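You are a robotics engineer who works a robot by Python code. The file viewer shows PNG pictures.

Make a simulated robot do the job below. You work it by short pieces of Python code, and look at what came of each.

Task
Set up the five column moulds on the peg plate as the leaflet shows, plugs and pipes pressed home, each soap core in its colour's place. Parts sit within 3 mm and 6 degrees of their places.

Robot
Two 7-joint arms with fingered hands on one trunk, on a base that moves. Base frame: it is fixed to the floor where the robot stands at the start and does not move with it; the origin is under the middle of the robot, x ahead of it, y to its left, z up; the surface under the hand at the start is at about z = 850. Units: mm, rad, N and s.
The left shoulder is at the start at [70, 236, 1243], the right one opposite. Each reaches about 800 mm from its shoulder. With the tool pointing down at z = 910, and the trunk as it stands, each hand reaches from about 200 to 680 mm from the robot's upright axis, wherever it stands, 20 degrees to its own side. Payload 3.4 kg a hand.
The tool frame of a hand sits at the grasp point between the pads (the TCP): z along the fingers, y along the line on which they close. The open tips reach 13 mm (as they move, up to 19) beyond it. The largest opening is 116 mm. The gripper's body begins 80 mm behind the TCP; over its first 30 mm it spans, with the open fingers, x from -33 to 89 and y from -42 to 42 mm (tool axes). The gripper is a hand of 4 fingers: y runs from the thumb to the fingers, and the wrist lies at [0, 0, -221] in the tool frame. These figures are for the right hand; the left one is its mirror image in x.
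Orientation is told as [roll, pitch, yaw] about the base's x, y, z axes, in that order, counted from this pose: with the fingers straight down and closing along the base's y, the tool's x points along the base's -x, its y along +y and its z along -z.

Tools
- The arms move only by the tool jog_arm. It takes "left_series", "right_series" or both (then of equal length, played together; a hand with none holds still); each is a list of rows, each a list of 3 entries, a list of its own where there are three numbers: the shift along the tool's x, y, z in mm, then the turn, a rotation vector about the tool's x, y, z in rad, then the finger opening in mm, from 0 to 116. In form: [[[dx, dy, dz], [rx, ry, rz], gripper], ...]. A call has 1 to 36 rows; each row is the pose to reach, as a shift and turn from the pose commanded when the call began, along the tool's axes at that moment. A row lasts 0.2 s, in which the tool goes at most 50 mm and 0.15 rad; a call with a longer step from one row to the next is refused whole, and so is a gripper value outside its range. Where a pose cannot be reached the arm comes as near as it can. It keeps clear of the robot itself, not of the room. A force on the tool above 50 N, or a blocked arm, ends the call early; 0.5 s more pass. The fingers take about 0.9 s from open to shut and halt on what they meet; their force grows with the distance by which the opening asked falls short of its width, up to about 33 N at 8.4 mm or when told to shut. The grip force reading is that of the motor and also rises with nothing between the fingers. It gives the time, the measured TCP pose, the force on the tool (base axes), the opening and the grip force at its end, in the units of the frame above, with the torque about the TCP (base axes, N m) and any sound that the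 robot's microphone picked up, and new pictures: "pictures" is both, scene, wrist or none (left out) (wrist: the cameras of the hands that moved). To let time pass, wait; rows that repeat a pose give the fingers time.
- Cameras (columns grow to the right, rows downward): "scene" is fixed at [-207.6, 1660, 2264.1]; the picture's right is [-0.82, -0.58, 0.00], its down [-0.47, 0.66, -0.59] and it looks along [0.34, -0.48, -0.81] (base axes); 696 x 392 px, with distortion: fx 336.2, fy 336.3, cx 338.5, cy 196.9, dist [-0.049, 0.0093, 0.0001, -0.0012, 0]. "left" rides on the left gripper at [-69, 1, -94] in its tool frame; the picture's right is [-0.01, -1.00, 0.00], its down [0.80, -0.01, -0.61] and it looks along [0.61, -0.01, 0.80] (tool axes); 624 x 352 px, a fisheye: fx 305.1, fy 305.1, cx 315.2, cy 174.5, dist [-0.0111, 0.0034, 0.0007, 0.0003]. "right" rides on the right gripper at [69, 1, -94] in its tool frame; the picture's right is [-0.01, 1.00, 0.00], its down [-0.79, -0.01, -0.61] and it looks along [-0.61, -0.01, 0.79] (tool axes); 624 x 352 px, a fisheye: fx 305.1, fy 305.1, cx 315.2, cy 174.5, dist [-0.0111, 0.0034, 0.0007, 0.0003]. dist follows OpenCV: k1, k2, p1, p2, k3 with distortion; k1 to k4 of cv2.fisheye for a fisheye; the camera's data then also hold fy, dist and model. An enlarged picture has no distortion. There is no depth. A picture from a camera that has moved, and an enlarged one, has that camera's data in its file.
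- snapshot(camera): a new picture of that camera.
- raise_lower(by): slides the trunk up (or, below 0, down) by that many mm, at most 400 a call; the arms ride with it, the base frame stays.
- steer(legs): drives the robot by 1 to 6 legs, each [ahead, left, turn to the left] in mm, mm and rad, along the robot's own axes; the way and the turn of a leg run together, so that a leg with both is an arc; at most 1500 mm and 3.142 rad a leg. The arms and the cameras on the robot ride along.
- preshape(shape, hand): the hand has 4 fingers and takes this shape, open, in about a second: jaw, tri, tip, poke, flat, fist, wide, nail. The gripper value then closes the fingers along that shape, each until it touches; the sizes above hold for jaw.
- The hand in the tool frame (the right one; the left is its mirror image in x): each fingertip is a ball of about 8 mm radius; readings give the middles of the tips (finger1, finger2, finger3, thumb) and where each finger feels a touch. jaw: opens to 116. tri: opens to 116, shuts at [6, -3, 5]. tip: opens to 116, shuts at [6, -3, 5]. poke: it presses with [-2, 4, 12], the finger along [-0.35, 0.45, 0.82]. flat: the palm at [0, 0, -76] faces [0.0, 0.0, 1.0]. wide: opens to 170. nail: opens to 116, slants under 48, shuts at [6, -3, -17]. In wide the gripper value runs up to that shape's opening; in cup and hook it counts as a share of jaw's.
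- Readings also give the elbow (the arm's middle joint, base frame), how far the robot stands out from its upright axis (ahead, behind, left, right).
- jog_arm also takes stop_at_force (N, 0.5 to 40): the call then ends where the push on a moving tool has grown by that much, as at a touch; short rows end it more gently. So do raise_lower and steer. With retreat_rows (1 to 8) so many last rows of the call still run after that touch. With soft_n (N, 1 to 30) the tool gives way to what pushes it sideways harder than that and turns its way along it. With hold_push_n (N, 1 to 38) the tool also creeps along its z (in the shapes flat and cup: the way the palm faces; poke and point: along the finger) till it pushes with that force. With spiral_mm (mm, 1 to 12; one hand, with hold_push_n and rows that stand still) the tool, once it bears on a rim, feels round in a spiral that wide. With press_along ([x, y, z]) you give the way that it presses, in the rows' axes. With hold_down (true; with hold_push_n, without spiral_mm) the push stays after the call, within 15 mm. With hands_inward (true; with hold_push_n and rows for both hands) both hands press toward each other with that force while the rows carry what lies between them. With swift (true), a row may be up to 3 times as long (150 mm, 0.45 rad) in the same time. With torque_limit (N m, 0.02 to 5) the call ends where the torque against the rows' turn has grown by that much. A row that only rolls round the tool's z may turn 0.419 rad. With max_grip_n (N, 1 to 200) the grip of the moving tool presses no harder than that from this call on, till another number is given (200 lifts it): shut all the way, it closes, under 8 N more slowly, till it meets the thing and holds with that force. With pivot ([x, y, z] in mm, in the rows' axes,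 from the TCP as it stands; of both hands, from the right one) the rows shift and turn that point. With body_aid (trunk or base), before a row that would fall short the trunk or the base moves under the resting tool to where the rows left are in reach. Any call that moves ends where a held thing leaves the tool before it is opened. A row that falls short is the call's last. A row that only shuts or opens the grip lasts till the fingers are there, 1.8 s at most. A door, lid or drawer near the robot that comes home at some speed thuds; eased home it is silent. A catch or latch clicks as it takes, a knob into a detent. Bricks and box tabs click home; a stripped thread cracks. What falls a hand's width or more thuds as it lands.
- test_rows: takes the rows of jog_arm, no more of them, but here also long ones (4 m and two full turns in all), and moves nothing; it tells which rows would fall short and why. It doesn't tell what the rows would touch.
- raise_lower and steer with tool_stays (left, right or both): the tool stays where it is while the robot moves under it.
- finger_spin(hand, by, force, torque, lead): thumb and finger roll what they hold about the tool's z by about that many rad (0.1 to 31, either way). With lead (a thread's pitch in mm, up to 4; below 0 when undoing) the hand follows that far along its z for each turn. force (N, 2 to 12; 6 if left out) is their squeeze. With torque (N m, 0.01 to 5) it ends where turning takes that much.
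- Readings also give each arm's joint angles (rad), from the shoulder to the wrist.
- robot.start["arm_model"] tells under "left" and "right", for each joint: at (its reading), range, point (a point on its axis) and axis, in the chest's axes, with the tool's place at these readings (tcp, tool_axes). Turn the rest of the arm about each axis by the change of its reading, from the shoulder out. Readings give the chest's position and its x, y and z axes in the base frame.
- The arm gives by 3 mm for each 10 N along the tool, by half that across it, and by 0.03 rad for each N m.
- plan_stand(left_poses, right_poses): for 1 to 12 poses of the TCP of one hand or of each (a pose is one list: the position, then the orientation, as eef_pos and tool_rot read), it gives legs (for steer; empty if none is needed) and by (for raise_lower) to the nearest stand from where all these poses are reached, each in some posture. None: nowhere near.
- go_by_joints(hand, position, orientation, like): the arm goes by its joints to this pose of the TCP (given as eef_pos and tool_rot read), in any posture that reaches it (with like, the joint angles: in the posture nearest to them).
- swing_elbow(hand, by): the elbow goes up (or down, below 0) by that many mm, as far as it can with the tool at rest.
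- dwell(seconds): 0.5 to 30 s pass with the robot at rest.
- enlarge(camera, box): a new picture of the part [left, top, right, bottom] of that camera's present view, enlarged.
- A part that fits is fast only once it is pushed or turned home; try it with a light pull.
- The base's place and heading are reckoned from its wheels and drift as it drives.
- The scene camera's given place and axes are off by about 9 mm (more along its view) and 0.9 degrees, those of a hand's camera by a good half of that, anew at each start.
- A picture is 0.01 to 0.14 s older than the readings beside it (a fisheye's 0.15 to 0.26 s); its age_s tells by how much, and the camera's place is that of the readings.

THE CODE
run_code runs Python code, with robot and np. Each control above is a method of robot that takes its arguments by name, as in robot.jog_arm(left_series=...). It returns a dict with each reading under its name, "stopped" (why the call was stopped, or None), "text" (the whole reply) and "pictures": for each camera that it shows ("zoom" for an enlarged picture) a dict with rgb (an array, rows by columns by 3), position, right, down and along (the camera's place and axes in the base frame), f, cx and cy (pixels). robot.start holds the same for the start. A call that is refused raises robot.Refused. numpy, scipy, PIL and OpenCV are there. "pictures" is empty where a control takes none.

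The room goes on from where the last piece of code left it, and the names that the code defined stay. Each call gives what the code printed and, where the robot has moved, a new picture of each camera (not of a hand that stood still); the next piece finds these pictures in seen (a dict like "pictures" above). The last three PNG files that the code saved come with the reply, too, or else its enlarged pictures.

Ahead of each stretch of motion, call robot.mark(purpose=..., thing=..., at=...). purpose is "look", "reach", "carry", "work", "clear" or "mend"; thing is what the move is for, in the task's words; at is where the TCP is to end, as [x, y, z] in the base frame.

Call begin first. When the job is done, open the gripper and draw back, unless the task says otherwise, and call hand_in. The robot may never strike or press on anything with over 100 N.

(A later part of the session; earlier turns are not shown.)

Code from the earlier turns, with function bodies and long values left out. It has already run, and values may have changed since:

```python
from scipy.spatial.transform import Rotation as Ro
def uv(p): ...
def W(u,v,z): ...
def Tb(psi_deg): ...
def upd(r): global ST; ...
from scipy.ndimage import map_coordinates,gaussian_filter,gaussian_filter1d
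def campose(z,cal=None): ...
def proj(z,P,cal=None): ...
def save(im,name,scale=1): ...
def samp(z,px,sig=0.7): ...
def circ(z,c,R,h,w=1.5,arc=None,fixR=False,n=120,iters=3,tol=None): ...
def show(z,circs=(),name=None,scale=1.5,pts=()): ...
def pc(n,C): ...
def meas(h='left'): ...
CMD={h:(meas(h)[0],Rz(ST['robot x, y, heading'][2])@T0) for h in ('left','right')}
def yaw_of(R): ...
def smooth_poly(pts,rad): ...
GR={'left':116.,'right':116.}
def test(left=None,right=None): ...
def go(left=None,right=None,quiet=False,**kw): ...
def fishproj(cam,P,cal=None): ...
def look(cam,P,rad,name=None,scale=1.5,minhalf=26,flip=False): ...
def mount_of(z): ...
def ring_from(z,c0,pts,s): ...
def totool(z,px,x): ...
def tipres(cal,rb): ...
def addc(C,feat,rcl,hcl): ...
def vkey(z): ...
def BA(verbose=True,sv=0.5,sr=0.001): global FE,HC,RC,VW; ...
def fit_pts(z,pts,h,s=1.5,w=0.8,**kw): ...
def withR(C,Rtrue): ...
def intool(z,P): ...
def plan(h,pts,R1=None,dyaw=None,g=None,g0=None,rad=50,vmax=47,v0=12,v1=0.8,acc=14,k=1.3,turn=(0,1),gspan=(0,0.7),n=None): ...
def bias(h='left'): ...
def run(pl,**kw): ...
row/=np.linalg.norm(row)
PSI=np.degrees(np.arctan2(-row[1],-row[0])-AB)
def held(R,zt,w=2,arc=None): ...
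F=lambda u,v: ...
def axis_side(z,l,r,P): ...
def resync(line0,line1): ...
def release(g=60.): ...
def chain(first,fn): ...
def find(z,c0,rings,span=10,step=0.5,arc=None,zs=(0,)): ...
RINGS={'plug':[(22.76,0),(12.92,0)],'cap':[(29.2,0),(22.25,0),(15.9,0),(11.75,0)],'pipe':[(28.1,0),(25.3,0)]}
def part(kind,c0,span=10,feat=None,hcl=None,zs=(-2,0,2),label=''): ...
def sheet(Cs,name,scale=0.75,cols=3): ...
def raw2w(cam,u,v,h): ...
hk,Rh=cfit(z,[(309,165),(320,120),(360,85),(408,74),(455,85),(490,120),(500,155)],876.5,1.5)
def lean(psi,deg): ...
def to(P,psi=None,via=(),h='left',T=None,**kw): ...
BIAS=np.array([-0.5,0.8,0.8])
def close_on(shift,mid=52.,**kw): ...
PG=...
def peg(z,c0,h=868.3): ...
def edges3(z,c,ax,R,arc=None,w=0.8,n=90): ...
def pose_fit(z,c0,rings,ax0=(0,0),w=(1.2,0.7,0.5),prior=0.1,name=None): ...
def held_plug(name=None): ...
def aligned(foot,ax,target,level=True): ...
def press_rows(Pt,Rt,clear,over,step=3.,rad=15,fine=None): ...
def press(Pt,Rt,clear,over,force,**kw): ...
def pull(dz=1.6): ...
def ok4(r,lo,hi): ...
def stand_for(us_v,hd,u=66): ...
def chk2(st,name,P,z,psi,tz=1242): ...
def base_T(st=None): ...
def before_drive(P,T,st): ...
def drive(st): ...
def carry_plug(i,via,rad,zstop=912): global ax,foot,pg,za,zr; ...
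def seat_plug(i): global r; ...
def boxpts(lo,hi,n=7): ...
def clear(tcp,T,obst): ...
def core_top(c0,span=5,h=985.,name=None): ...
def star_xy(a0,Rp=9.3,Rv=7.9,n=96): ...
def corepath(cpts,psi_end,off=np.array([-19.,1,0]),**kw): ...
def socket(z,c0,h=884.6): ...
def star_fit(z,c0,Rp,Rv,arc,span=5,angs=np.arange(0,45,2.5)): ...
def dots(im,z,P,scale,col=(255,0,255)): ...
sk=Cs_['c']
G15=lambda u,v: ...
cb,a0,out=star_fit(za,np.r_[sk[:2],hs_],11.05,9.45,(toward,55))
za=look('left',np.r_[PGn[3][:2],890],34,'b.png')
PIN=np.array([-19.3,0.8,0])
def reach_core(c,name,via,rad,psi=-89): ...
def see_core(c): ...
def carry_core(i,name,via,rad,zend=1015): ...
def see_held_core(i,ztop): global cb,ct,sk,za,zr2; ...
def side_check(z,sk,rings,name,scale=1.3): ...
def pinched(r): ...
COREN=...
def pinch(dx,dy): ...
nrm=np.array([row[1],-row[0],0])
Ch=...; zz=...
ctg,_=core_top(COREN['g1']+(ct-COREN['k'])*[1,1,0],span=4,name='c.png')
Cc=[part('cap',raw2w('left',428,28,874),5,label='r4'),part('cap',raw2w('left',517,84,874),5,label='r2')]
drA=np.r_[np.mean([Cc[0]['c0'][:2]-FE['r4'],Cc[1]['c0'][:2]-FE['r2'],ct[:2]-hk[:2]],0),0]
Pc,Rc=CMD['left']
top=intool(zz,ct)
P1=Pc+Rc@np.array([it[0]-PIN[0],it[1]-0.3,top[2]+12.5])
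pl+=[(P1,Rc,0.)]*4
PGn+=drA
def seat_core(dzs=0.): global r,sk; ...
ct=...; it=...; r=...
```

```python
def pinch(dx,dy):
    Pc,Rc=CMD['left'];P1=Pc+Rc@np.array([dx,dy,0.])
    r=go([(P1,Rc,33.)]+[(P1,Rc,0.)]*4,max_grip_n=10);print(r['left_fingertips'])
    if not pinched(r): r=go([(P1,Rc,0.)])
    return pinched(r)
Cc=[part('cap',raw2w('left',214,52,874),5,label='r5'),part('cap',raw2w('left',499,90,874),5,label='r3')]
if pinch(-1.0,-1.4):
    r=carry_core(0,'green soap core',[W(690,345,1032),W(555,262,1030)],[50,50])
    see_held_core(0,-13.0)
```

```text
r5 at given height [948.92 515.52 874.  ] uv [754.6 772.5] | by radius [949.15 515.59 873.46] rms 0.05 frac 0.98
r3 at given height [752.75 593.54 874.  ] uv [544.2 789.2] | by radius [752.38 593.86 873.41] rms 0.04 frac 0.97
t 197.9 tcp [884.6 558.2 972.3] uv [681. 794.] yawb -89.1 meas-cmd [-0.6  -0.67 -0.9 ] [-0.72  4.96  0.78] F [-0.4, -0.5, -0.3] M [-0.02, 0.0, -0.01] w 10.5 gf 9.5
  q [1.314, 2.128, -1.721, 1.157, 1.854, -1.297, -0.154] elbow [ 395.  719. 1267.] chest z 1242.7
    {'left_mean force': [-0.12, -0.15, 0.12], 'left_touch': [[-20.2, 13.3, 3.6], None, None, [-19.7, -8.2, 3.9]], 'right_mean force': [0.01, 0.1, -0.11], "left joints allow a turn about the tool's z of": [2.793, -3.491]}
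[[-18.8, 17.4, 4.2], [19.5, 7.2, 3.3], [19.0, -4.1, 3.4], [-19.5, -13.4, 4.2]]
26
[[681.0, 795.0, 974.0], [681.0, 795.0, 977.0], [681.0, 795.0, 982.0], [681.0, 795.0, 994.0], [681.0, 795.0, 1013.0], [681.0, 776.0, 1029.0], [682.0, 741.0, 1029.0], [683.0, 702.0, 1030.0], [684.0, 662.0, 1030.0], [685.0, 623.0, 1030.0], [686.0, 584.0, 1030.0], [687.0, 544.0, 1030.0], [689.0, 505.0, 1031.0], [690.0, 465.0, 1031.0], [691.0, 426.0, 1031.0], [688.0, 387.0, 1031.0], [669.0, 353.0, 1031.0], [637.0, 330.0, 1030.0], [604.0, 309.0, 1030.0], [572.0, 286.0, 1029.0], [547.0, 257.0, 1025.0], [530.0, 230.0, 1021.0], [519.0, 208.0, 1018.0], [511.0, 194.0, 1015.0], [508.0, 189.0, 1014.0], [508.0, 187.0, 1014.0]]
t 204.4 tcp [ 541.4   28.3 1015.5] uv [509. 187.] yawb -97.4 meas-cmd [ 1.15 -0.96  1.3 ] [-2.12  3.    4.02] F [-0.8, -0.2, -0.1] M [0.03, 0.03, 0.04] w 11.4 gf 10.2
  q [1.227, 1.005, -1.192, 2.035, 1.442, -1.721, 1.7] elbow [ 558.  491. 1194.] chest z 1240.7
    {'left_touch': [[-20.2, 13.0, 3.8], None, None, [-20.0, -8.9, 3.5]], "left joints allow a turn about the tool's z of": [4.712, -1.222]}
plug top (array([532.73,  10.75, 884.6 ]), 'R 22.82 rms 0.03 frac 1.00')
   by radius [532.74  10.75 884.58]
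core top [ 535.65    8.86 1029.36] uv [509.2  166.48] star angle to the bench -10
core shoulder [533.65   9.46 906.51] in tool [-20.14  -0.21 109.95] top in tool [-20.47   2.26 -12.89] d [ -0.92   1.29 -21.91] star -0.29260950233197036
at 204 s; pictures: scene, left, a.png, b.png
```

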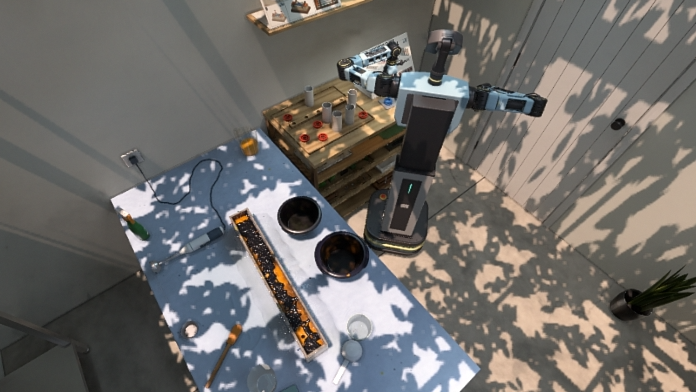

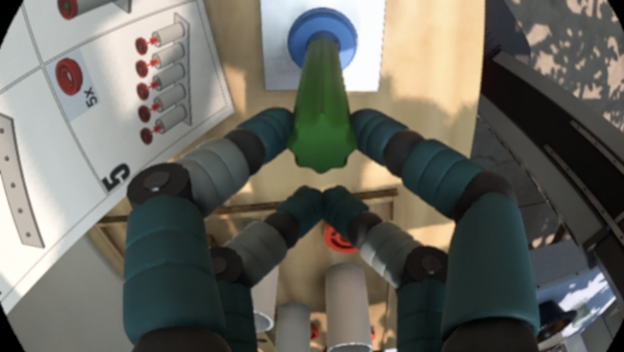

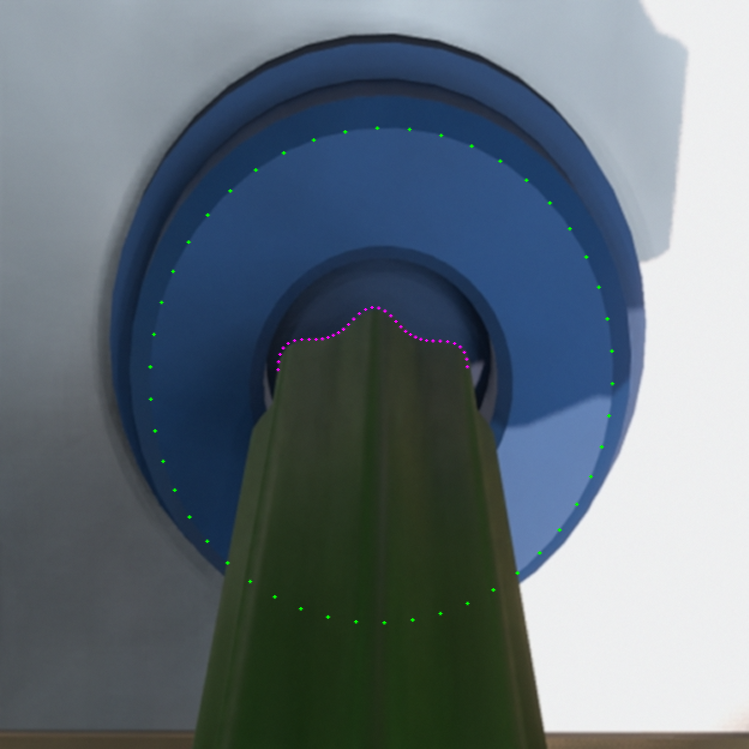

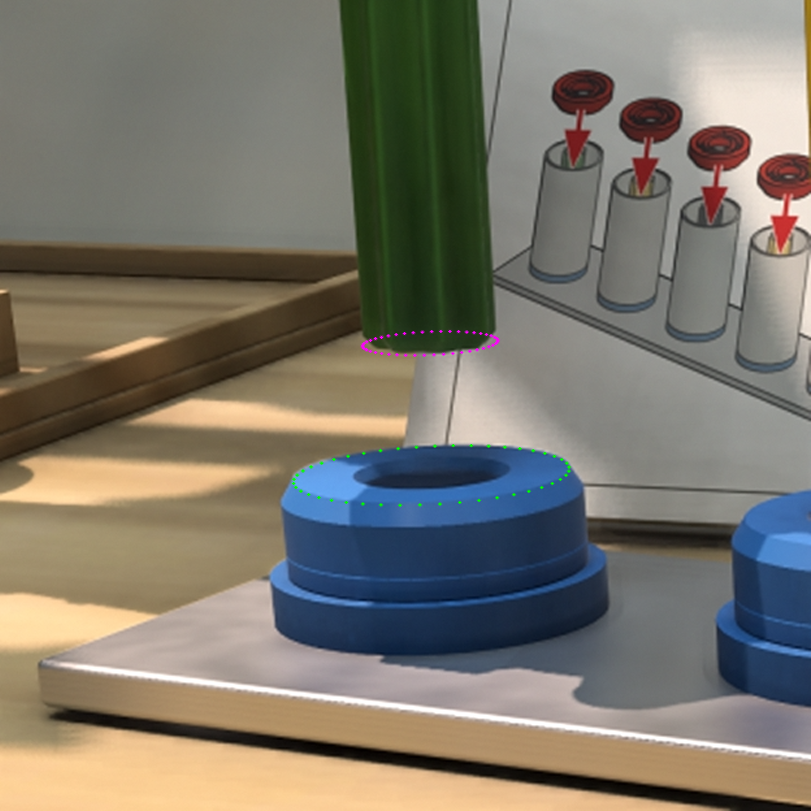

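```python
if seat_core(1.0):
    PGn[0][:2]=sk[:2];PGn[1]=(PGn[0]+PGn[2])/2
    robot.mark(purpose='clear',thing='green soap core',at=(meas()[0]+[0,0,50]).tolist())
    r=upd(robot.preshape(shape='jaw',hand='left'));GR['left']=116.;print(r['left_shape'],r['left_fingertips'])
    P=meas()[0];p5=np.r_[FE['p5']+[2.5,-1.8],977]
    pl=to(np.r_[p5[:2],1012],psi=-75,via=[np.r_[P[:2],1040],W(640,340,1045),W(780,555,1045)],rad=[18,100,35],turn=(0.1,0.9),v0=10,g=70,gspan=(0.15,0.7))
    print(len(pl));print(np.array([uv(p[0]) for p in pl]).round(0).tolist())
    robot.mark(purpose='reach',thing='pipe',at=[p5[0],p5[1],955])
    r=run(pl,max_grip_n=200)
    C=part('pipe',p5,6,label='p5');it=intool(C['z'],C['cR']);print(it);show(C['z'],[C],'a.png',1)
    zr=look('right',[np.r_[PGn[0][:2],880],np.r_[PGn[3][:2],1010]],40,'b.png',flip=True,scale=1.5)
```

```text
tilt [ 0.93 -0.28]
t 207.4 tcp [540.   31.8 982.3] uv [507. 190.] yawb -97.4 meas-cmd [2.36 0.51 5.42] [-4.31  1.61  4.03] F [-0.9, -0.6, 0.4] M [0.01, 0.0, 0.02] w 11.9 gf 10.2
  q [1.162, 1.007, -1.23, 2.049, 1.356, -1.658, 1.71] elbow [ 556.  491. 1184.] chest z 1240.6
  STOP stopped in row 11 (left hand): the force on the tool changed by as much as was asked; the commanded pose now lies on the row's line, as far along as the tool got {'left_touch': [[-20.3, 13.7, 3.7], None, None, [-20.0, -10.0, 2.7]], "left joints allow a turn about the tool's z of": [4.712, -1.222], 'stopped in row 11 (left hand)': "the force on the tool changed by as much as was asked; the commanded pose now lies on the row's line, as far along as the tool got"}
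  seat expected 982.6757441952702 got 982.3 heard None
went down 33.200000000000045 of 32.32425580472977
jaw [[-19.5, 62.3, 6.4], [19.0, 60.4, 5.1], [18.8, -62.5, 5.8], [-18.5, -63.4, 5.2]]
16
[[505.0, 188.0, 998.0], [506.0, 188.0, 1027.0], [530.0, 215.0, 1040.0], [560.0, 249.0, 1041.0], [590.0, 283.0, 1042.0], [619.0, 318.0, 1043.0], [647.0, 354.0, 1044.0], [674.0, 391.0, 1044.0], [699.0, 429.0, 1044.0], [724.0, 467.0, 1044.0], [749.0, 505.0, 1044.0], [772.0, 542.0, 1042.0], [787.0, 568.0, 1028.0], [794.0, 580.0, 1016.0], [796.0, 584.0, 1012.0], [796.0, 585.0, 1011.0]]
t 212.8 tcp [ 933.4  327.3 1008.7] uv [795. 588.] yawb -74.9 meas-cmd [ 0.36  3.52 -2.5 ] [-1.88  3.15  4.44] F [-0.7, 0.8, 0.0] M [-0.01, -0.02, 0.01] w 69.9 gf 0.0
  q [1.103, 1.672, -1.211, 1.103, 1.663, -1.497, 0.55] elbow [ 499.  648. 1252.] chest z 1243.5
    {"left joints allow a turn about the tool's z of": [3.491, -2.443]}
p5 at given height [931.17 324.27 977.  ] uv [794.1 584.5] | by radius [931.14 324.78 976.06] rms 0.05 frac 0.97
[-2.04 -2.33 32.76]
at 213 s; pictures: scene, left, a.png, b.png
```

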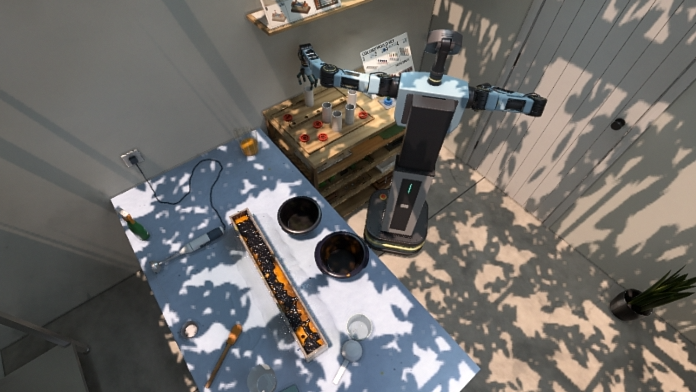

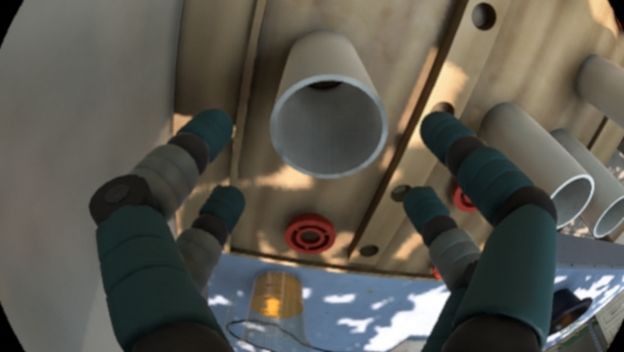

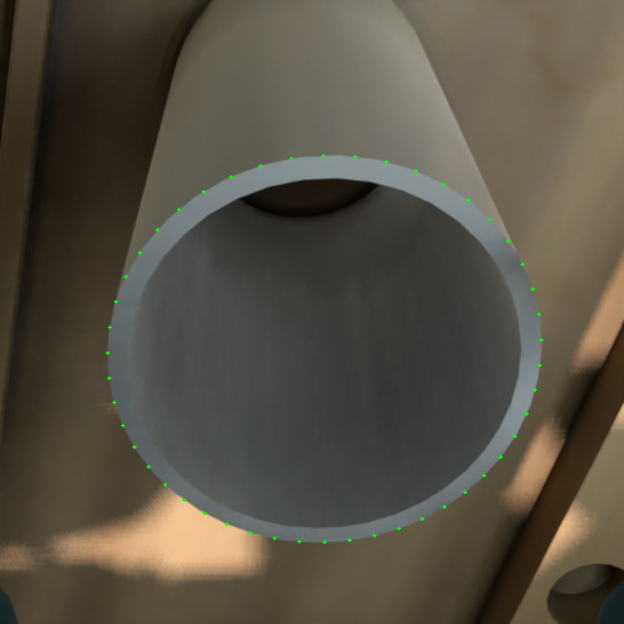

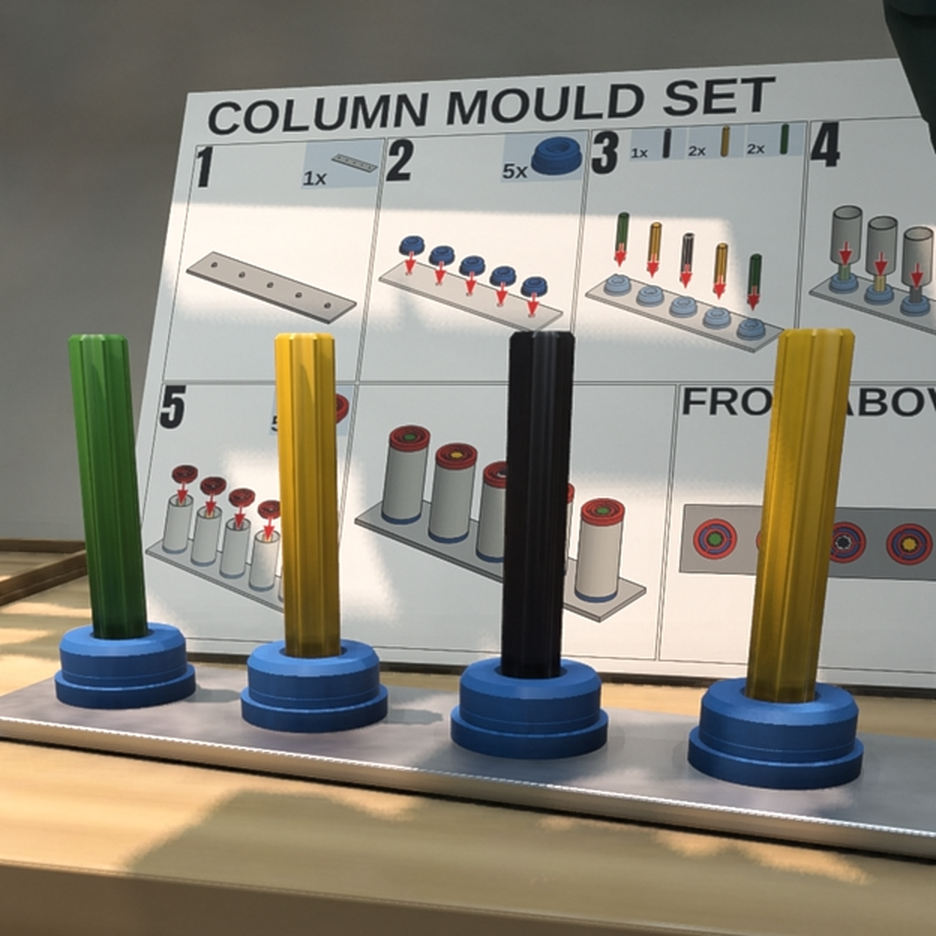

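```python
def grab(it,want,mid,**kw):
    Pc,Rc=CMD['left'];P1=Pc+Rc@(np.array(it)-np.array(want));h=Pc[2]-P1[2]
    pl=plan('left',[P1+[0,0,0.55*h],P1],rad=15,v0=8,v1=2.5)+[(P1,Rc,0.)]
    return run(pl,**kw)
r=grab(it,[-0.5,0.3,-22],60);print(r['left_fingertips'])
def held_pipe_top(name=None):
    P,R=meas();z=look('left',P+[0,0,22],36)
    c0=find(z,P+[0,0,22],RINGS['pipe'],4,0.4,zs=(-3,-1.5,0,1.5,3))
    c,ax=pose_fit(z,c0,[(28.05,0,None),(25.25,0,None)],name=name);print('  in tool',intool(z,c));return c,ax,z
c,ax,z=held_pipe_top('a.png')
def pipe_way(i,via,rad,zend=997.):
    P=CMD['left'][0]+BIAS
    return to(np.r_[PGn[i][:2],zend],psi=PSI,via=[np.r_[P[:2],1000]]+via+[np.r_[PGn[i][:2],1135]],rad=[25]+rad+[18],turn=(0.05,0.7),v0=8,vmax=42,acc=10)
pl=pipe_way(2,[W(700,350,1090),W(560,240,1135)],[80,80])
print(len(pl),test(pl).split('\n')[0]);print(np.array([uv(p[0]) for p in pl]).round(0).tolist())
```

```text
t 216.0 tcp [929.4 322.6 954.6] uv [793. 582.] yawb -74.9 meas-cmd [-0.95  0.36 -1.84] [-1.88  3.15  4.44] F [0.7, 0.3, 0.6] M [0.03, -0.02, 0.01] w 38.1 gf 23.2
  q [1.021, 1.646, -1.314, 1.103, 1.745, -1.33, 0.553] elbow [ 500.  644. 1244.] chest z 1243.5
    {'left_touch': [[-15.0, 23.1, 3.6], [16.7, 23.6, 3.8], [16.9, -24.3, 3.8], [-16.2, -20.1, 3.2]], "left joints allow a turn about the tool's z of": [3.491, -2.443]}
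[[-18.6, 25.6, 4.5], [19.2, 29.0, 4.5], [18.6, -27.2, 4.4], [-19.8, -22.9, 2.7]]
centre [931.   325.06 978.53] tilt deg [0.68 1.63] inliers 0.92
  in tool [  2.4    1.19 -23.22]
25 every row is in reach
[[794.0, 582.0, 969.0], [793.0, 579.0, 991.0], [783.0, 556.0, 1010.0], [769.0, 520.0, 1023.0], [755.0, 484.0, 1037.0], [740.0, 448.0, 1051.0], [725.0, 412.0, 1065.0], [707.0, 377.0, 1079.0], [685.0, 345.0, 1091.0], [657.0, 316.0, 1103.0], [626.0, 291.0, 1113.0], [596.0, 264.0, 1122.0], [570.0, 232.0, 1129.0], [550.0, 197.0, 1133.0], [535.0, 158.0, 1134.0], [522.0, 119.0, 1134.0], [510.0, 79.0, 1134.0], [497.0, 40.0, 1134.0], [485.0, 2.0, 1128.0], [484.0, -1.0, 1088.0], [484.0, -1.0, 1050.0], [484.0, -1.0, 1021.0], [484.0, -1.0, 1004.0], [484.0, -1.0, 998.0], [484.0, -1.0, 996.0]]
at 216 s; pictures: scene, left, a.png
```

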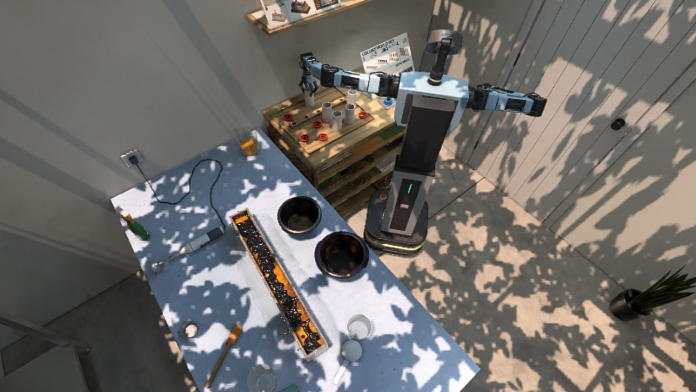

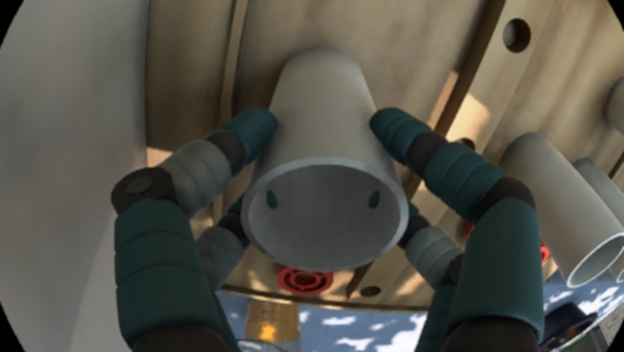

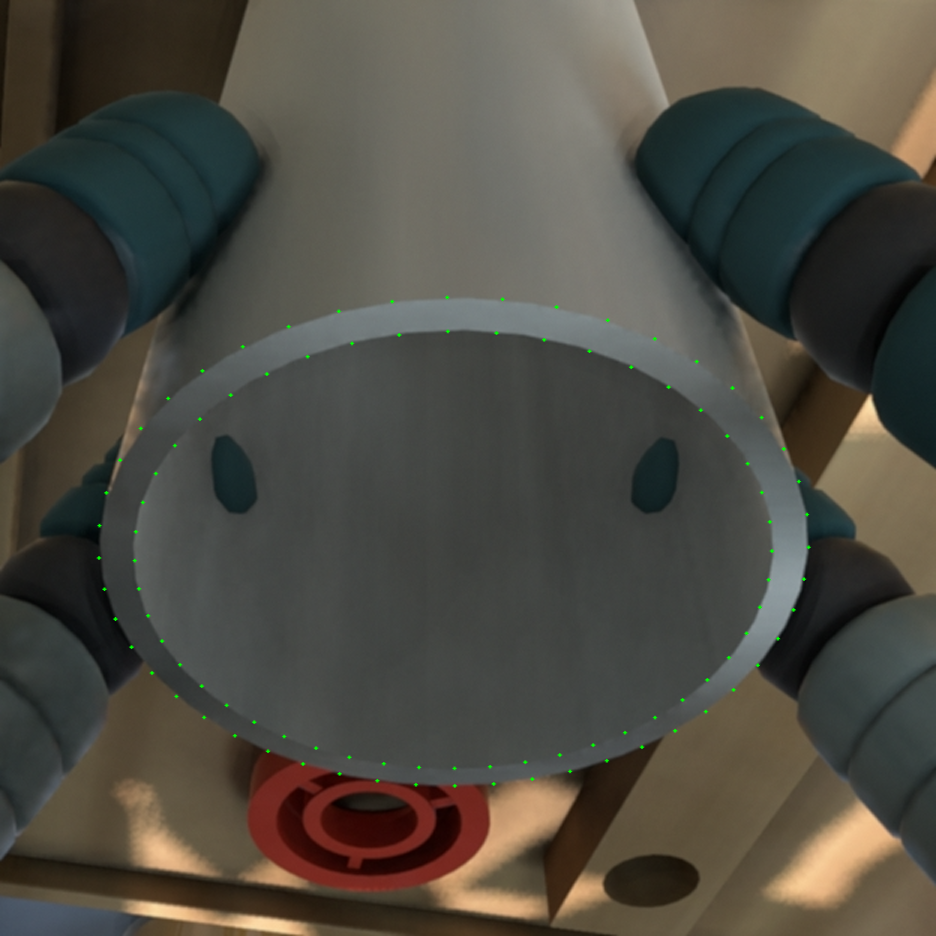

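```python
LP=119.7
def held_pipe(name=None):
    P,R=meas();tw=np.degrees(yaw_of(R));zt=look('left',P+[0,0,22],36)
    c0=find(zt,P+[0,0,22],RINGS['pipe'],4,0.4,zs=(-3,-1.5,0,1.5,3))
    top,_=pose_fit(zt,c0,[(28.05,0,None),(25.25,0,None)],prior=0.01)
    zb=look('left',top-[0,0,LP+5],38)
    cb=find(zb,top-[0,0,LP],[(28.05,0)],6,0.3,arc=(tw,62));Cb=circ(zb,cb,28.05,cb[2],w=0.7,arc=(tw,62),fixR=True);cb=Cb['c']
    ax=(top-cb)/np.linalg.norm(top-cb)
    print('  pipe top',intool(zt,top),'foot',intool(zb,cb),'frac %.2f'%Cb['frac'],'tilt',np.degrees(ax[:2]))
    if name: show(zb,[Cb],name,1.2)
    return cb,ax,zb,Cb
cb,ax,zb,Cb=held_pipe('a.png')
```

```text
centre [931.   325.08 978.51] tilt deg [0.65 1.61] inliers 0.93
  pipe top [  2.41   1.18 -23.21] foot [ 0.01  0.11 96.51] frac 1.00 tilt [0.67 1.36]
at 216 s; pictures: a.png
```

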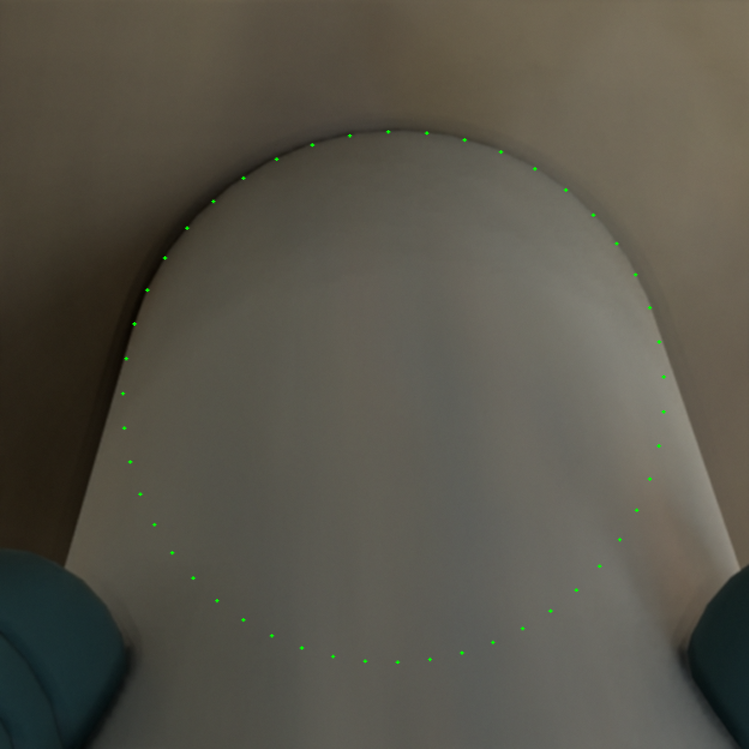

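```python
def plan(h,pts,R1=None,dyaw=None,g=None,g0=None,rad=50,vmax=47,v0=12,v1=0.8,acc=14,k=1.3,turn=(0,1),gspan=(0,0.7),n=None,alat=30):
    P0,R0=CMD[h];out,s=smooth_poly([P0]+list(pts),rad);Ltot=s[-1]
    if dyaw is None and R1 is not None: rv=Ro.from_matrix(R1@R0.T).as_rotvec()
    elif R1 is not None:
        rv=Ro.from_matrix(R1@R0.T).as_rotvec();rv=np.array([0,0,rv[2]+2*np.pi*round((dyaw-rv[2])/2/np.pi)])
    else: rv=np.array([0,0,dyaw or 0.])
    ang=np.linalg.norm(rv);M=2000;x=np.linspace(0,1,M+1);ds=Ltot/M
    f=np.clip((x-turn[0])/(turn[1]-turn[0]),0,1);f=0.6*f+0.4*(3*f*f-2*f**3);rem=(1-x)*Ltot
    XY=np.stack([np.interp(x*Ltot,s,out[:,k_]) for k_ in range(3)],1);tg=np.gradient(XY,axis=0)/ds
    kap=np.linalg.norm(gaussian_filter1d(tg,max(1,4/ds),axis=0,order=1,mode='nearest'),axis=1)/ds
    v=np.minimum(np.minimum(vmax,v1+k*rem),np.sqrt(alat/np.maximum(kap,1e-6)));v[0]=min(v[0],v0)
    for i in range(M): v[i+1]=min(v[i+1],np.sqrt(v[i]**2+2*acc*ds))
    for i in range(M,0,-1): v[i-1]=min(v[i-1],np.sqrt(max(v[i],8)**2+2*acc*ds))
    dt=np.maximum(ds/((v[1:]+v[:-1])/2),np.diff(f)*ang/0.143);t=np.r_[0,np.cumsum(dt)]
    N=n or max(1,int(np.ceil(t[-1])));xs=np.interp(np.arange(1,N+1)/N*t[-1],t,x)
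    g0=GR[h] if g0 is None else g0;g=g0 if g is None else g;ps=[]
    for xi in xs:
        P=np.array([np.interp(xi*Ltot,s,out[:,k_]) for k_ in range(3)])
        gi=g0+(g-g0)*np.clip((xi-gspan[0])/(gspan[1]-gspan[0]),0,1)
        if abs(gi-g)<3.5: gi=g
        elif abs(gi-g0)<3.5: gi=g0
        ps.append((P,Ro.from_rotvec(rv*np.interp(xi,x,f)).as_matrix()@R0,float(gi)))
    return ps
def carry_pipe(i,via,rad,lift=1000.,zend=994.):
    P=CMD['left'][0]+BIAS
    pl=to(np.r_[PGn[i][:2],zend],psi=PSI,via=[np.r_[P[:2],lift]]+via+[np.r_[PGn[i][:2],1132]],rad=[25]+rad+[22],turn=(0.05,0.7),v0=8,vmax=46,acc=12,alat=22)
    print(len(pl));print(np.array([uv(p[0]) for p in pl]).round(0).tolist())
    robot.mark(purpose='carry',thing='pipe',at=np.r_[PGn[i][:2],966].tolist())
    return run(pl)
r=carry_pipe(2,[W(700,350,1090),W(560,240,1132)],[80,80])
cb,ax,zb,Cb=held_pipe('a.png')
zr2=look('right',[np.r_[PGn[2][:2],875],np.r_[PGn[2][:2],905]],36,'b.png',flip=True,scale=1.5)
```

```text
25
[[794.0, 582.0, 970.0], [792.0, 578.0, 994.0], [783.0, 556.0, 1009.0], [770.0, 521.0, 1023.0], [754.0, 482.0, 1038.0], [738.0, 442.0, 1053.0], [721.0, 402.0, 1069.0], [700.0, 365.0, 1083.0], [672.0, 331.0, 1096.0], [640.0, 302.0, 1107.0], [605.0, 273.0, 1118.0], [576.0, 240.0, 1125.0], [552.0, 202.0, 1130.0], [535.0, 159.0, 1131.0], [521.0, 116.0, 1131.0], [508.0, 73.0, 1131.0], [496.0, 36.0, 1131.0], [488.0, 10.0, 1130.0], [484.0, -1.0, 1114.0], [484.0, -1.0, 1083.0], [484.0, -1.0, 1045.0], [484.0, -1.0, 1017.0], [484.0, -1.0, 1001.0], [484.0, -1.0, 995.0], [484.0, -1.0, 993.0]]
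t 222.6 tcp [ 462.4 -144.   993.7] uv [484.  -1.] yawb -97.4 meas-cmd [0.28 0.03 0.5 ] [-2.62  4.33  5.01] F [0.0, 0.0, -0.3] M [0.02, 0.0, 0.02] w 36.0 gf 33.4
  q [1.48, 0.325, -1.499, 1.23, 1.475, -1.574, 1.62] elbow [ 514.  309. 1217.] chest z 1238.4
    {'left_touch': [[-15.3, 20.6, 4.2], [17.1, 25.7, 3.6], [16.7, -23.6, 3.9], [-16.0, -18.1, 2.9]], "left joints allow a turn about the tool's z of": [4.538, -1.396]}
centre [ 464.84 -141.3  1018.4 ] tilt deg [1.13 1.9 ] inliers 0.93
  pipe top [  3.79   1.05 -23.03] foot [ 0.24  0.41 96.69] frac 0.95 tilt [1.06 1.67]
at 223 s; pictures: scene, left, a.png, b.png
```

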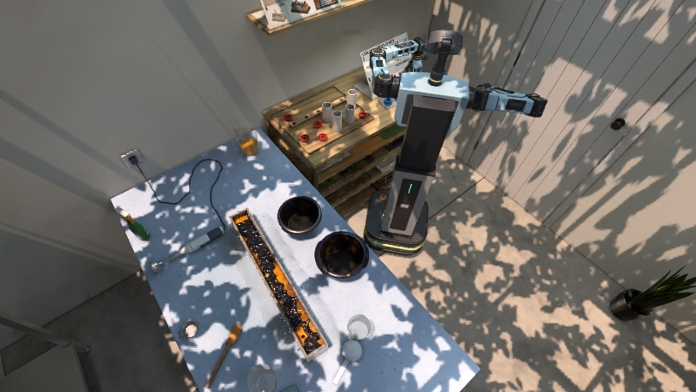

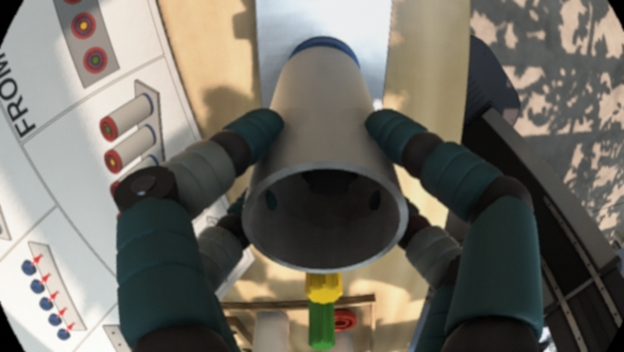

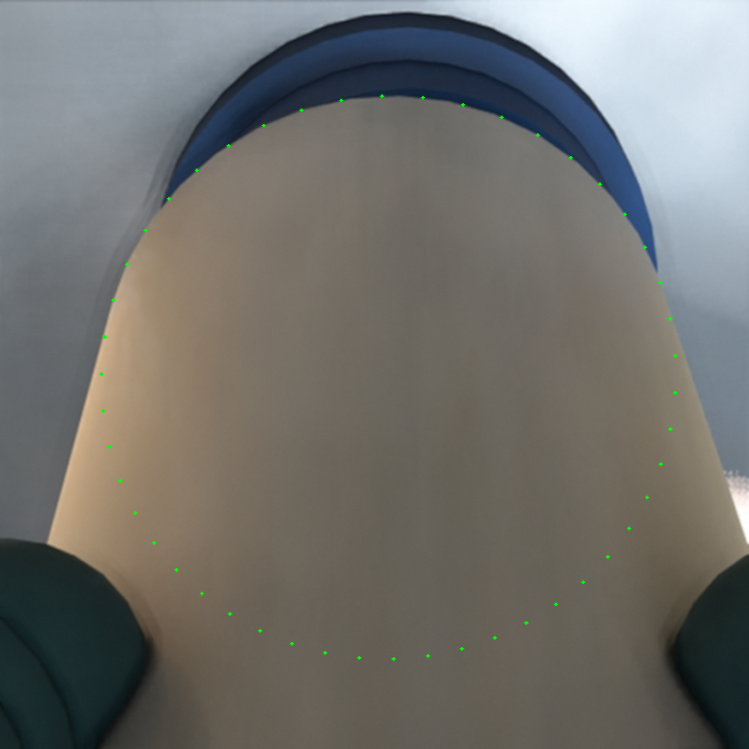

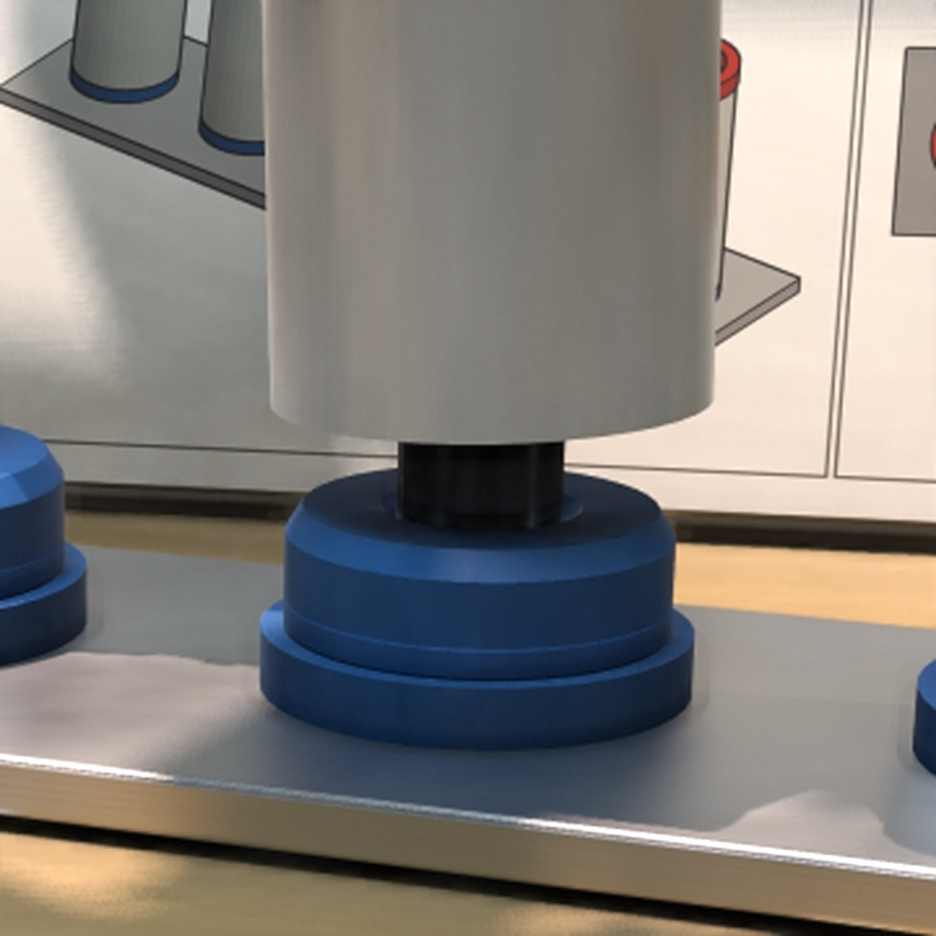

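```python
def side_fit(z,c,rings,span=9,step=0.2,lines=()):
    """shift across the line of sight that lays the model's outline on the picture"""
    o=campose(z)[0];los=(c-o)/np.linalg.norm(c-o);e1=np.cross(los,[0,0,1]);e1/=np.linalg.norm(e1);e2=np.cross(e1,los)
    th=np.linspace(0,2*np.pi,120,endpoint=False);e=np.stack([np.cos(th),np.sin(th),0*th],1);lh=np.r_[los[:2],0]/np.linalg.norm(los[:2])
    M={'all':th>-1,'near':e@lh<-0.1,'far':e@lh>0.1};P=[];N=[]
    for R_,dz,m in rings:
        Q=c+[0,0,dz]+e*R_;tg=np.gradient(proj(z,Q),axis=0);P.append(Q[M[m]]);N.append((tg[:,::-1]*[1,-1]/np.linalg.norm(tg,axis=1)[:,None])[M[m]])
    for R_,z0,z1,axv in lines:
        for s_ in (-1,1):
            Q=c+s_*R_*1.002*e1+np.linspace(z0,z1,25)[:,None]*axv;tg=np.gradient(proj(z,Q),axis=0);P.append(Q);N.append(tg[:,::-1]*[1,-1]/np.linalg.norm(tg,axis=1)[:,None])
    P=np.vstack(P);N=np.vstack(N);g=np.arange(-span,span+.01,step);G=np.stack(np.meshgrid(g,g),-1).reshape(-1,2);SH=G[:,:1]*e1+G[:,1:]*e2
    px=proj(z,(SH[:,None,:]+P).reshape(-1,3)).reshape(len(G),-1,2)
    sc=np.sqrt(np.nan_to_num(np.linalg.norm(samp(z,px+1.5*N,1.0)-samp(z,px-1.5*N,1.0),axis=2))).mean(1);sh=SH[sc.argmax()]
    return sh,P+sh,e1,e2
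def pipe_offset(i):
    tw=np.degrees(yaw_of(meas()[1]));z=look('left',np.r_[PGn[i][:2],866],36)
    c=find(z,np.r_[PGn[i][:2],884.6],[(28.05,-15.8),(28.05,-23.55)],8,0.2,arc=(tw,50))
    Cf=circ(z,c,28.05,884.6-23.55,w=0.5,arc=(tw,52),fixR=True);pc('flange foot',Cf);pl_=np.r_[Cf['c'][:2],884.6]
    show(z,[Cf,(pl_-[0,0,15.8],28.05),Cb],'a.png',1.2)
    zr=look('right',[np.r_[pl_[:2],870],np.r_[pl_[:2],915]],34)
    s1,P1_,e1,e2=side_fit(zr,pl_,[(22.8,0,'near'),(24.95,-3.3,'near'),(28.05,-15.8,'near'),(28.05,-23.55,'near')],lines=[(24.95,-13,-4,np.array([0,0,1.])),(28.05,-23,-16.5,np.array([0,0,1.]))])
    s2_,P2_,_,_=side_fit(zr,cb+s1,[(28.05,0,'near')],span=5,step=0.1,lines=[(28.05,0,25,ax)])
    save(dots(dots(show(zr,[],None,1.3),zr,P1_,1.3,(0,255,0)),zr,P2_,1.3)[::-1,::-1],'b.png')
    dl=pl_-cb;dz=s2_@e2/e2[2];yv=meas()[1][:,1]
    d2=np.linalg.solve(np.array([yv[:2],e1[:2]]),[dl@yv,dl@e1-s2_@e1])
    print('left alone',dl,'side view adds',round(s2_@e1,2),'across,',round(dz,2),'in height -> offset',d2)
    return np.r_[cb[:2]+d2,884.6-dz]
tp=pipe_offset(2)
```

```text
flange foot (array([ 460.84, -143.66,  861.05]), 'R 28.05 rms 0.03 frac 1.00')
left alone [ -1.77   1.12 -14.1 ] side view adds -0.2 across, 0.31 in height -> offset [-1.83  0.93]
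at 223 s; pictures: a.png, b.png
```

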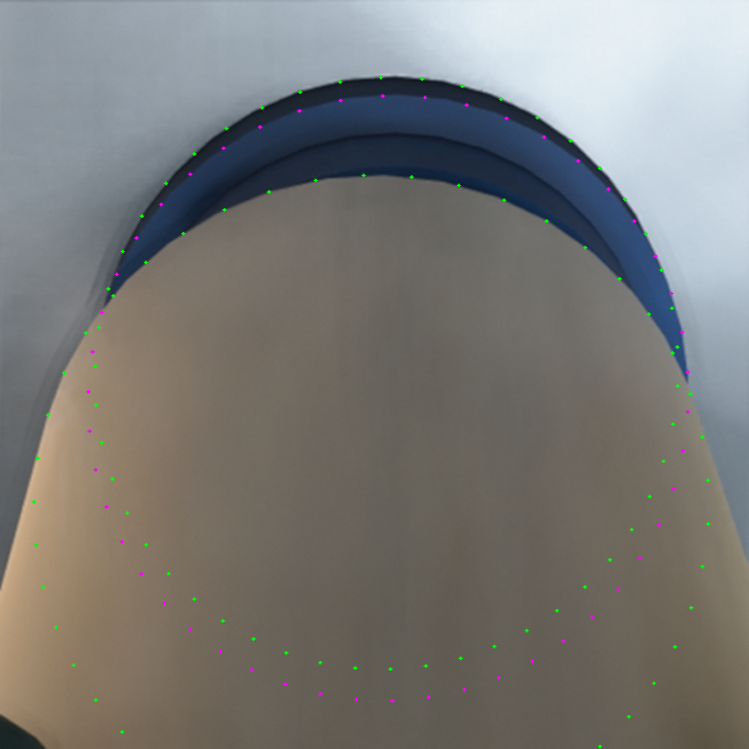

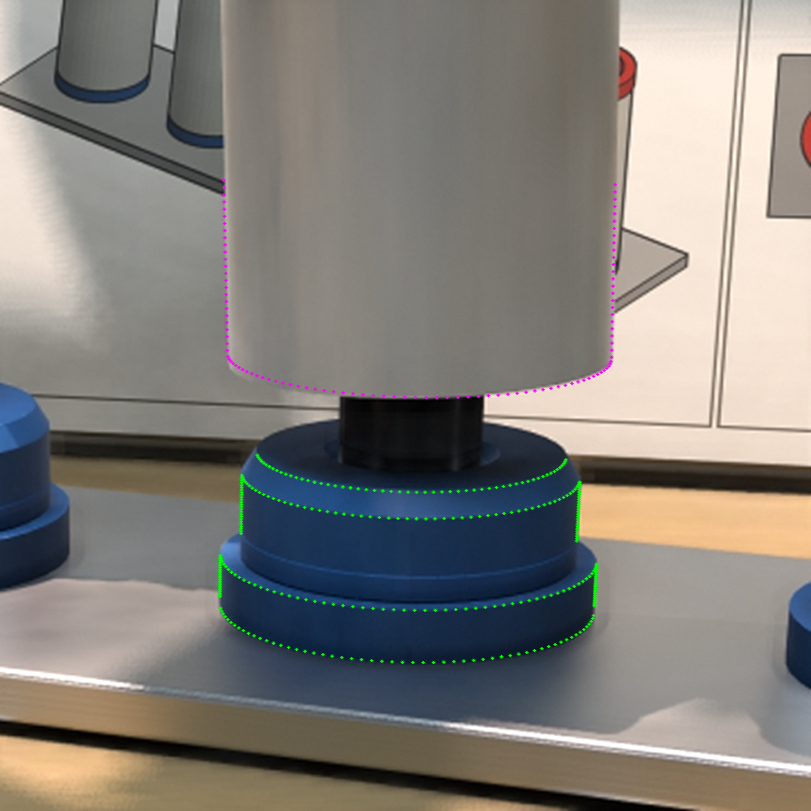

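```python
Pt,Rt=aligned(cb,ax,tp-[0,0,15.8]);z0=meas()[0][2];want=CMD['left'][0][2]-Pt[2]
r=press(Pt,Rt,clear=20,over=10,force=20,rad=6,fine=6);print('went',z0-meas()[0][2],'of',want)
zr2=look('right',[np.r_[PGn[2][:2],865],np.r_[PGn[2][:2],895]],40,'b.png',flip=True,scale=1.5)
```

```text
t 225.8 tcp [ 459.6 -146.2  965.3] uv [482.  -4.] yawb -97.6 meas-cmd [ 1.08 -0.33 10.34] [-2.86  1.86  0.97] F [-1.8, 1.8, 3.2] M [0.05, 0.03, -0.1] w 36.1 gf 33.3
  q [1.435, 0.269, -1.52, 1.152, 1.44, -1.559, 1.595] elbow [ 498.  295. 1201.] chest z 1238.9
  STOP stopped in row 11 (left hand): the force on the tool changed by as much as was asked; the commanded pose now lies on the row's line, as far along as the tool got {'left_touch': [[-16.0, 20.3, 4.0], [17.5, 24.7, 3.9], [16.4, -23.6, 4.4], [-16.9, -18.0, 3.4]], "left joints allow a turn about the tool's z of": [4.538, -1.396], 'heard': 'snap', 'stopped in row 11 (left hand)': "the force on the tool changed by as much as was asked; the commanded pose now lies on the row's line, as far along as the tool got"}
  seat expected 963.7632651984696 got 965.3 heard snap
went 28.40000000000009 of 30.23673480153036
at 226 s; pictures: scene, left, b.png
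```

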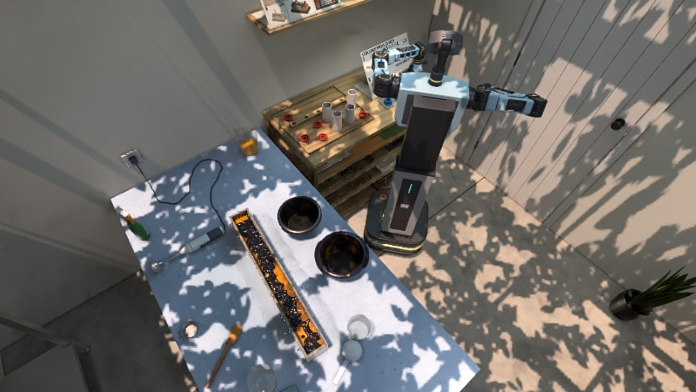

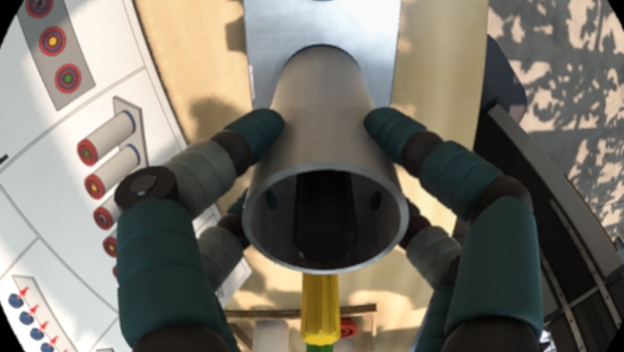

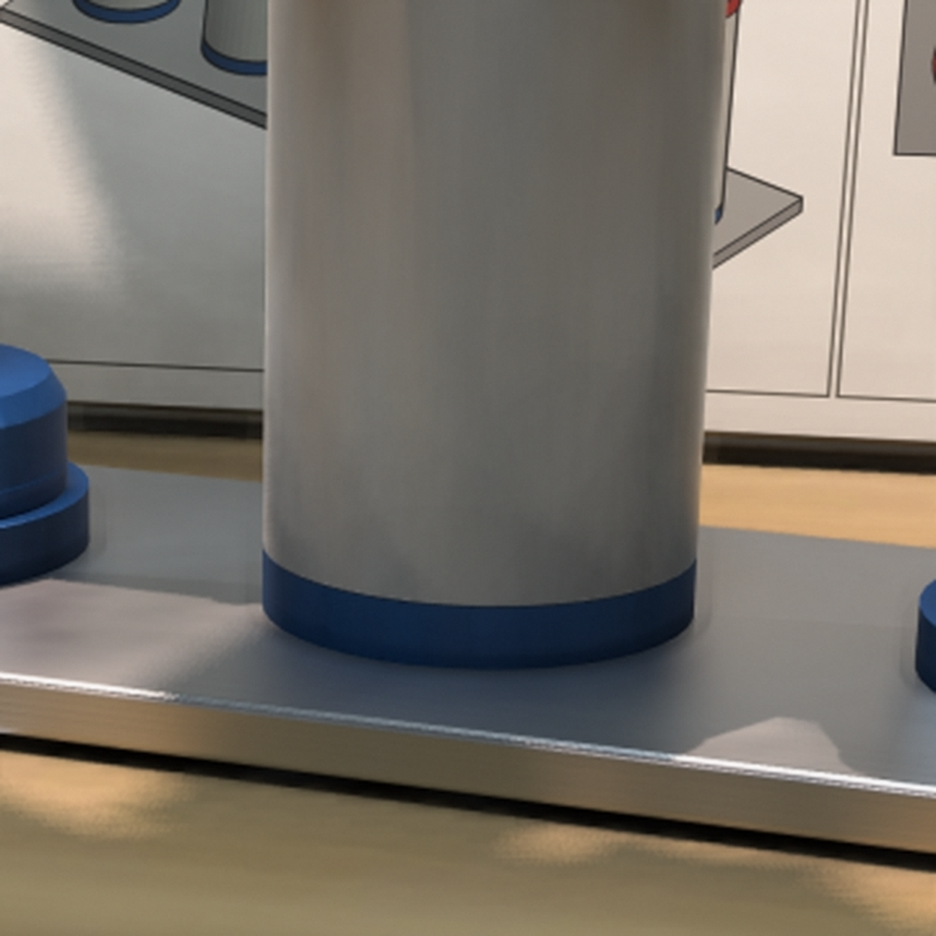

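```python
def check_pull(thing):
    global r
    robot.mark(purpose='work',thing=thing,at=meas()[0].tolist());r=pull(2.0);return r['left_mean force'][2]<-1.8
def reach_pipe(c,via,rad,psi=None):
    psi=PSI if psi is None else psi
    P=meas()[0];tgt=np.r_[c[:2],955.]
    pl=chain(release(70),lambda:to(tgt,psi=psi,via=[np.r_[P[:2],1040]]+via+[tgt+[0,0,80]],rad=[22]+rad+[30],turn=(0.15,0.8),v0=10))
    print(len(pl));print(np.array([uv(p[0]) for p in pl]).round(0).tolist())
    robot.mark(purpose='reach',thing='pipe',at=tgt.tolist());r=run(pl)
    if r is None: return None
    C=part('pipe',np.r_[c[:2],977],6,label='pipe');it=intool(C['z'],C['cR']);print('in tool',it);return it
PGn[2][:2]=tp[:2]
drA=np.array([2.2,-1.6,0])
if check_pull('pipe'):
    it=reach_pipe(FE['p1']+drA[:2],[W(545,190,1040)],[100])
```

```text
pull: mean force [-2.06, -0.1, -2.28] rose 0.2 None
18
[[481.0, -4.0, 967.0], [481.0, -4.0, 984.0], [482.0, -4.0, 1014.0], [486.0, 4.0, 1036.0], [495.0, 32.0, 1039.0], [508.0, 74.0, 1039.0], [523.0, 118.0, 1039.0], [537.0, 162.0, 1039.0], [551.0, 206.0, 1038.0], [566.0, 251.0, 1038.0], [580.0, 295.0, 1037.0], [595.0, 339.0, 1035.0], [606.0, 372.0, 1032.0], [610.0, 386.0, 1010.0], [610.0, 387.0, 979.0], [610.0, 387.0, 962.0], [610.0, 387.0, 956.0], [610.0, 387.0, 954.0]]
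t 232.2 tcp [699.5 189.2 953.7] uv [613. 387.] yawb -97.7 meas-cmd [ 2.34 -0.31 -0.5 ] [-3.93  3.84  0.01] F [-0.1, -0.6, -0.4] M [-0.02, 0.01, 0.0] w 69.4 gf 0.0
  q [1.257, 1.724, -1.499, 2.1, 1.492, -1.333, 1.1] elbow [ 486.  659. 1244.] chest z 1239.2
    {"left joints allow a turn about the tool's z of": [4.014, -1.745]}
pipe at given height [694.18 190.37 977.  ] uv [607.1 386.7] | by radius [694.06 190.01 977.37] rms 0.06 frac 0.97
in tool [ -1.36  -2.43 -24.23]
at 232 s; pictures: scene, left, 308_zoom.png
```

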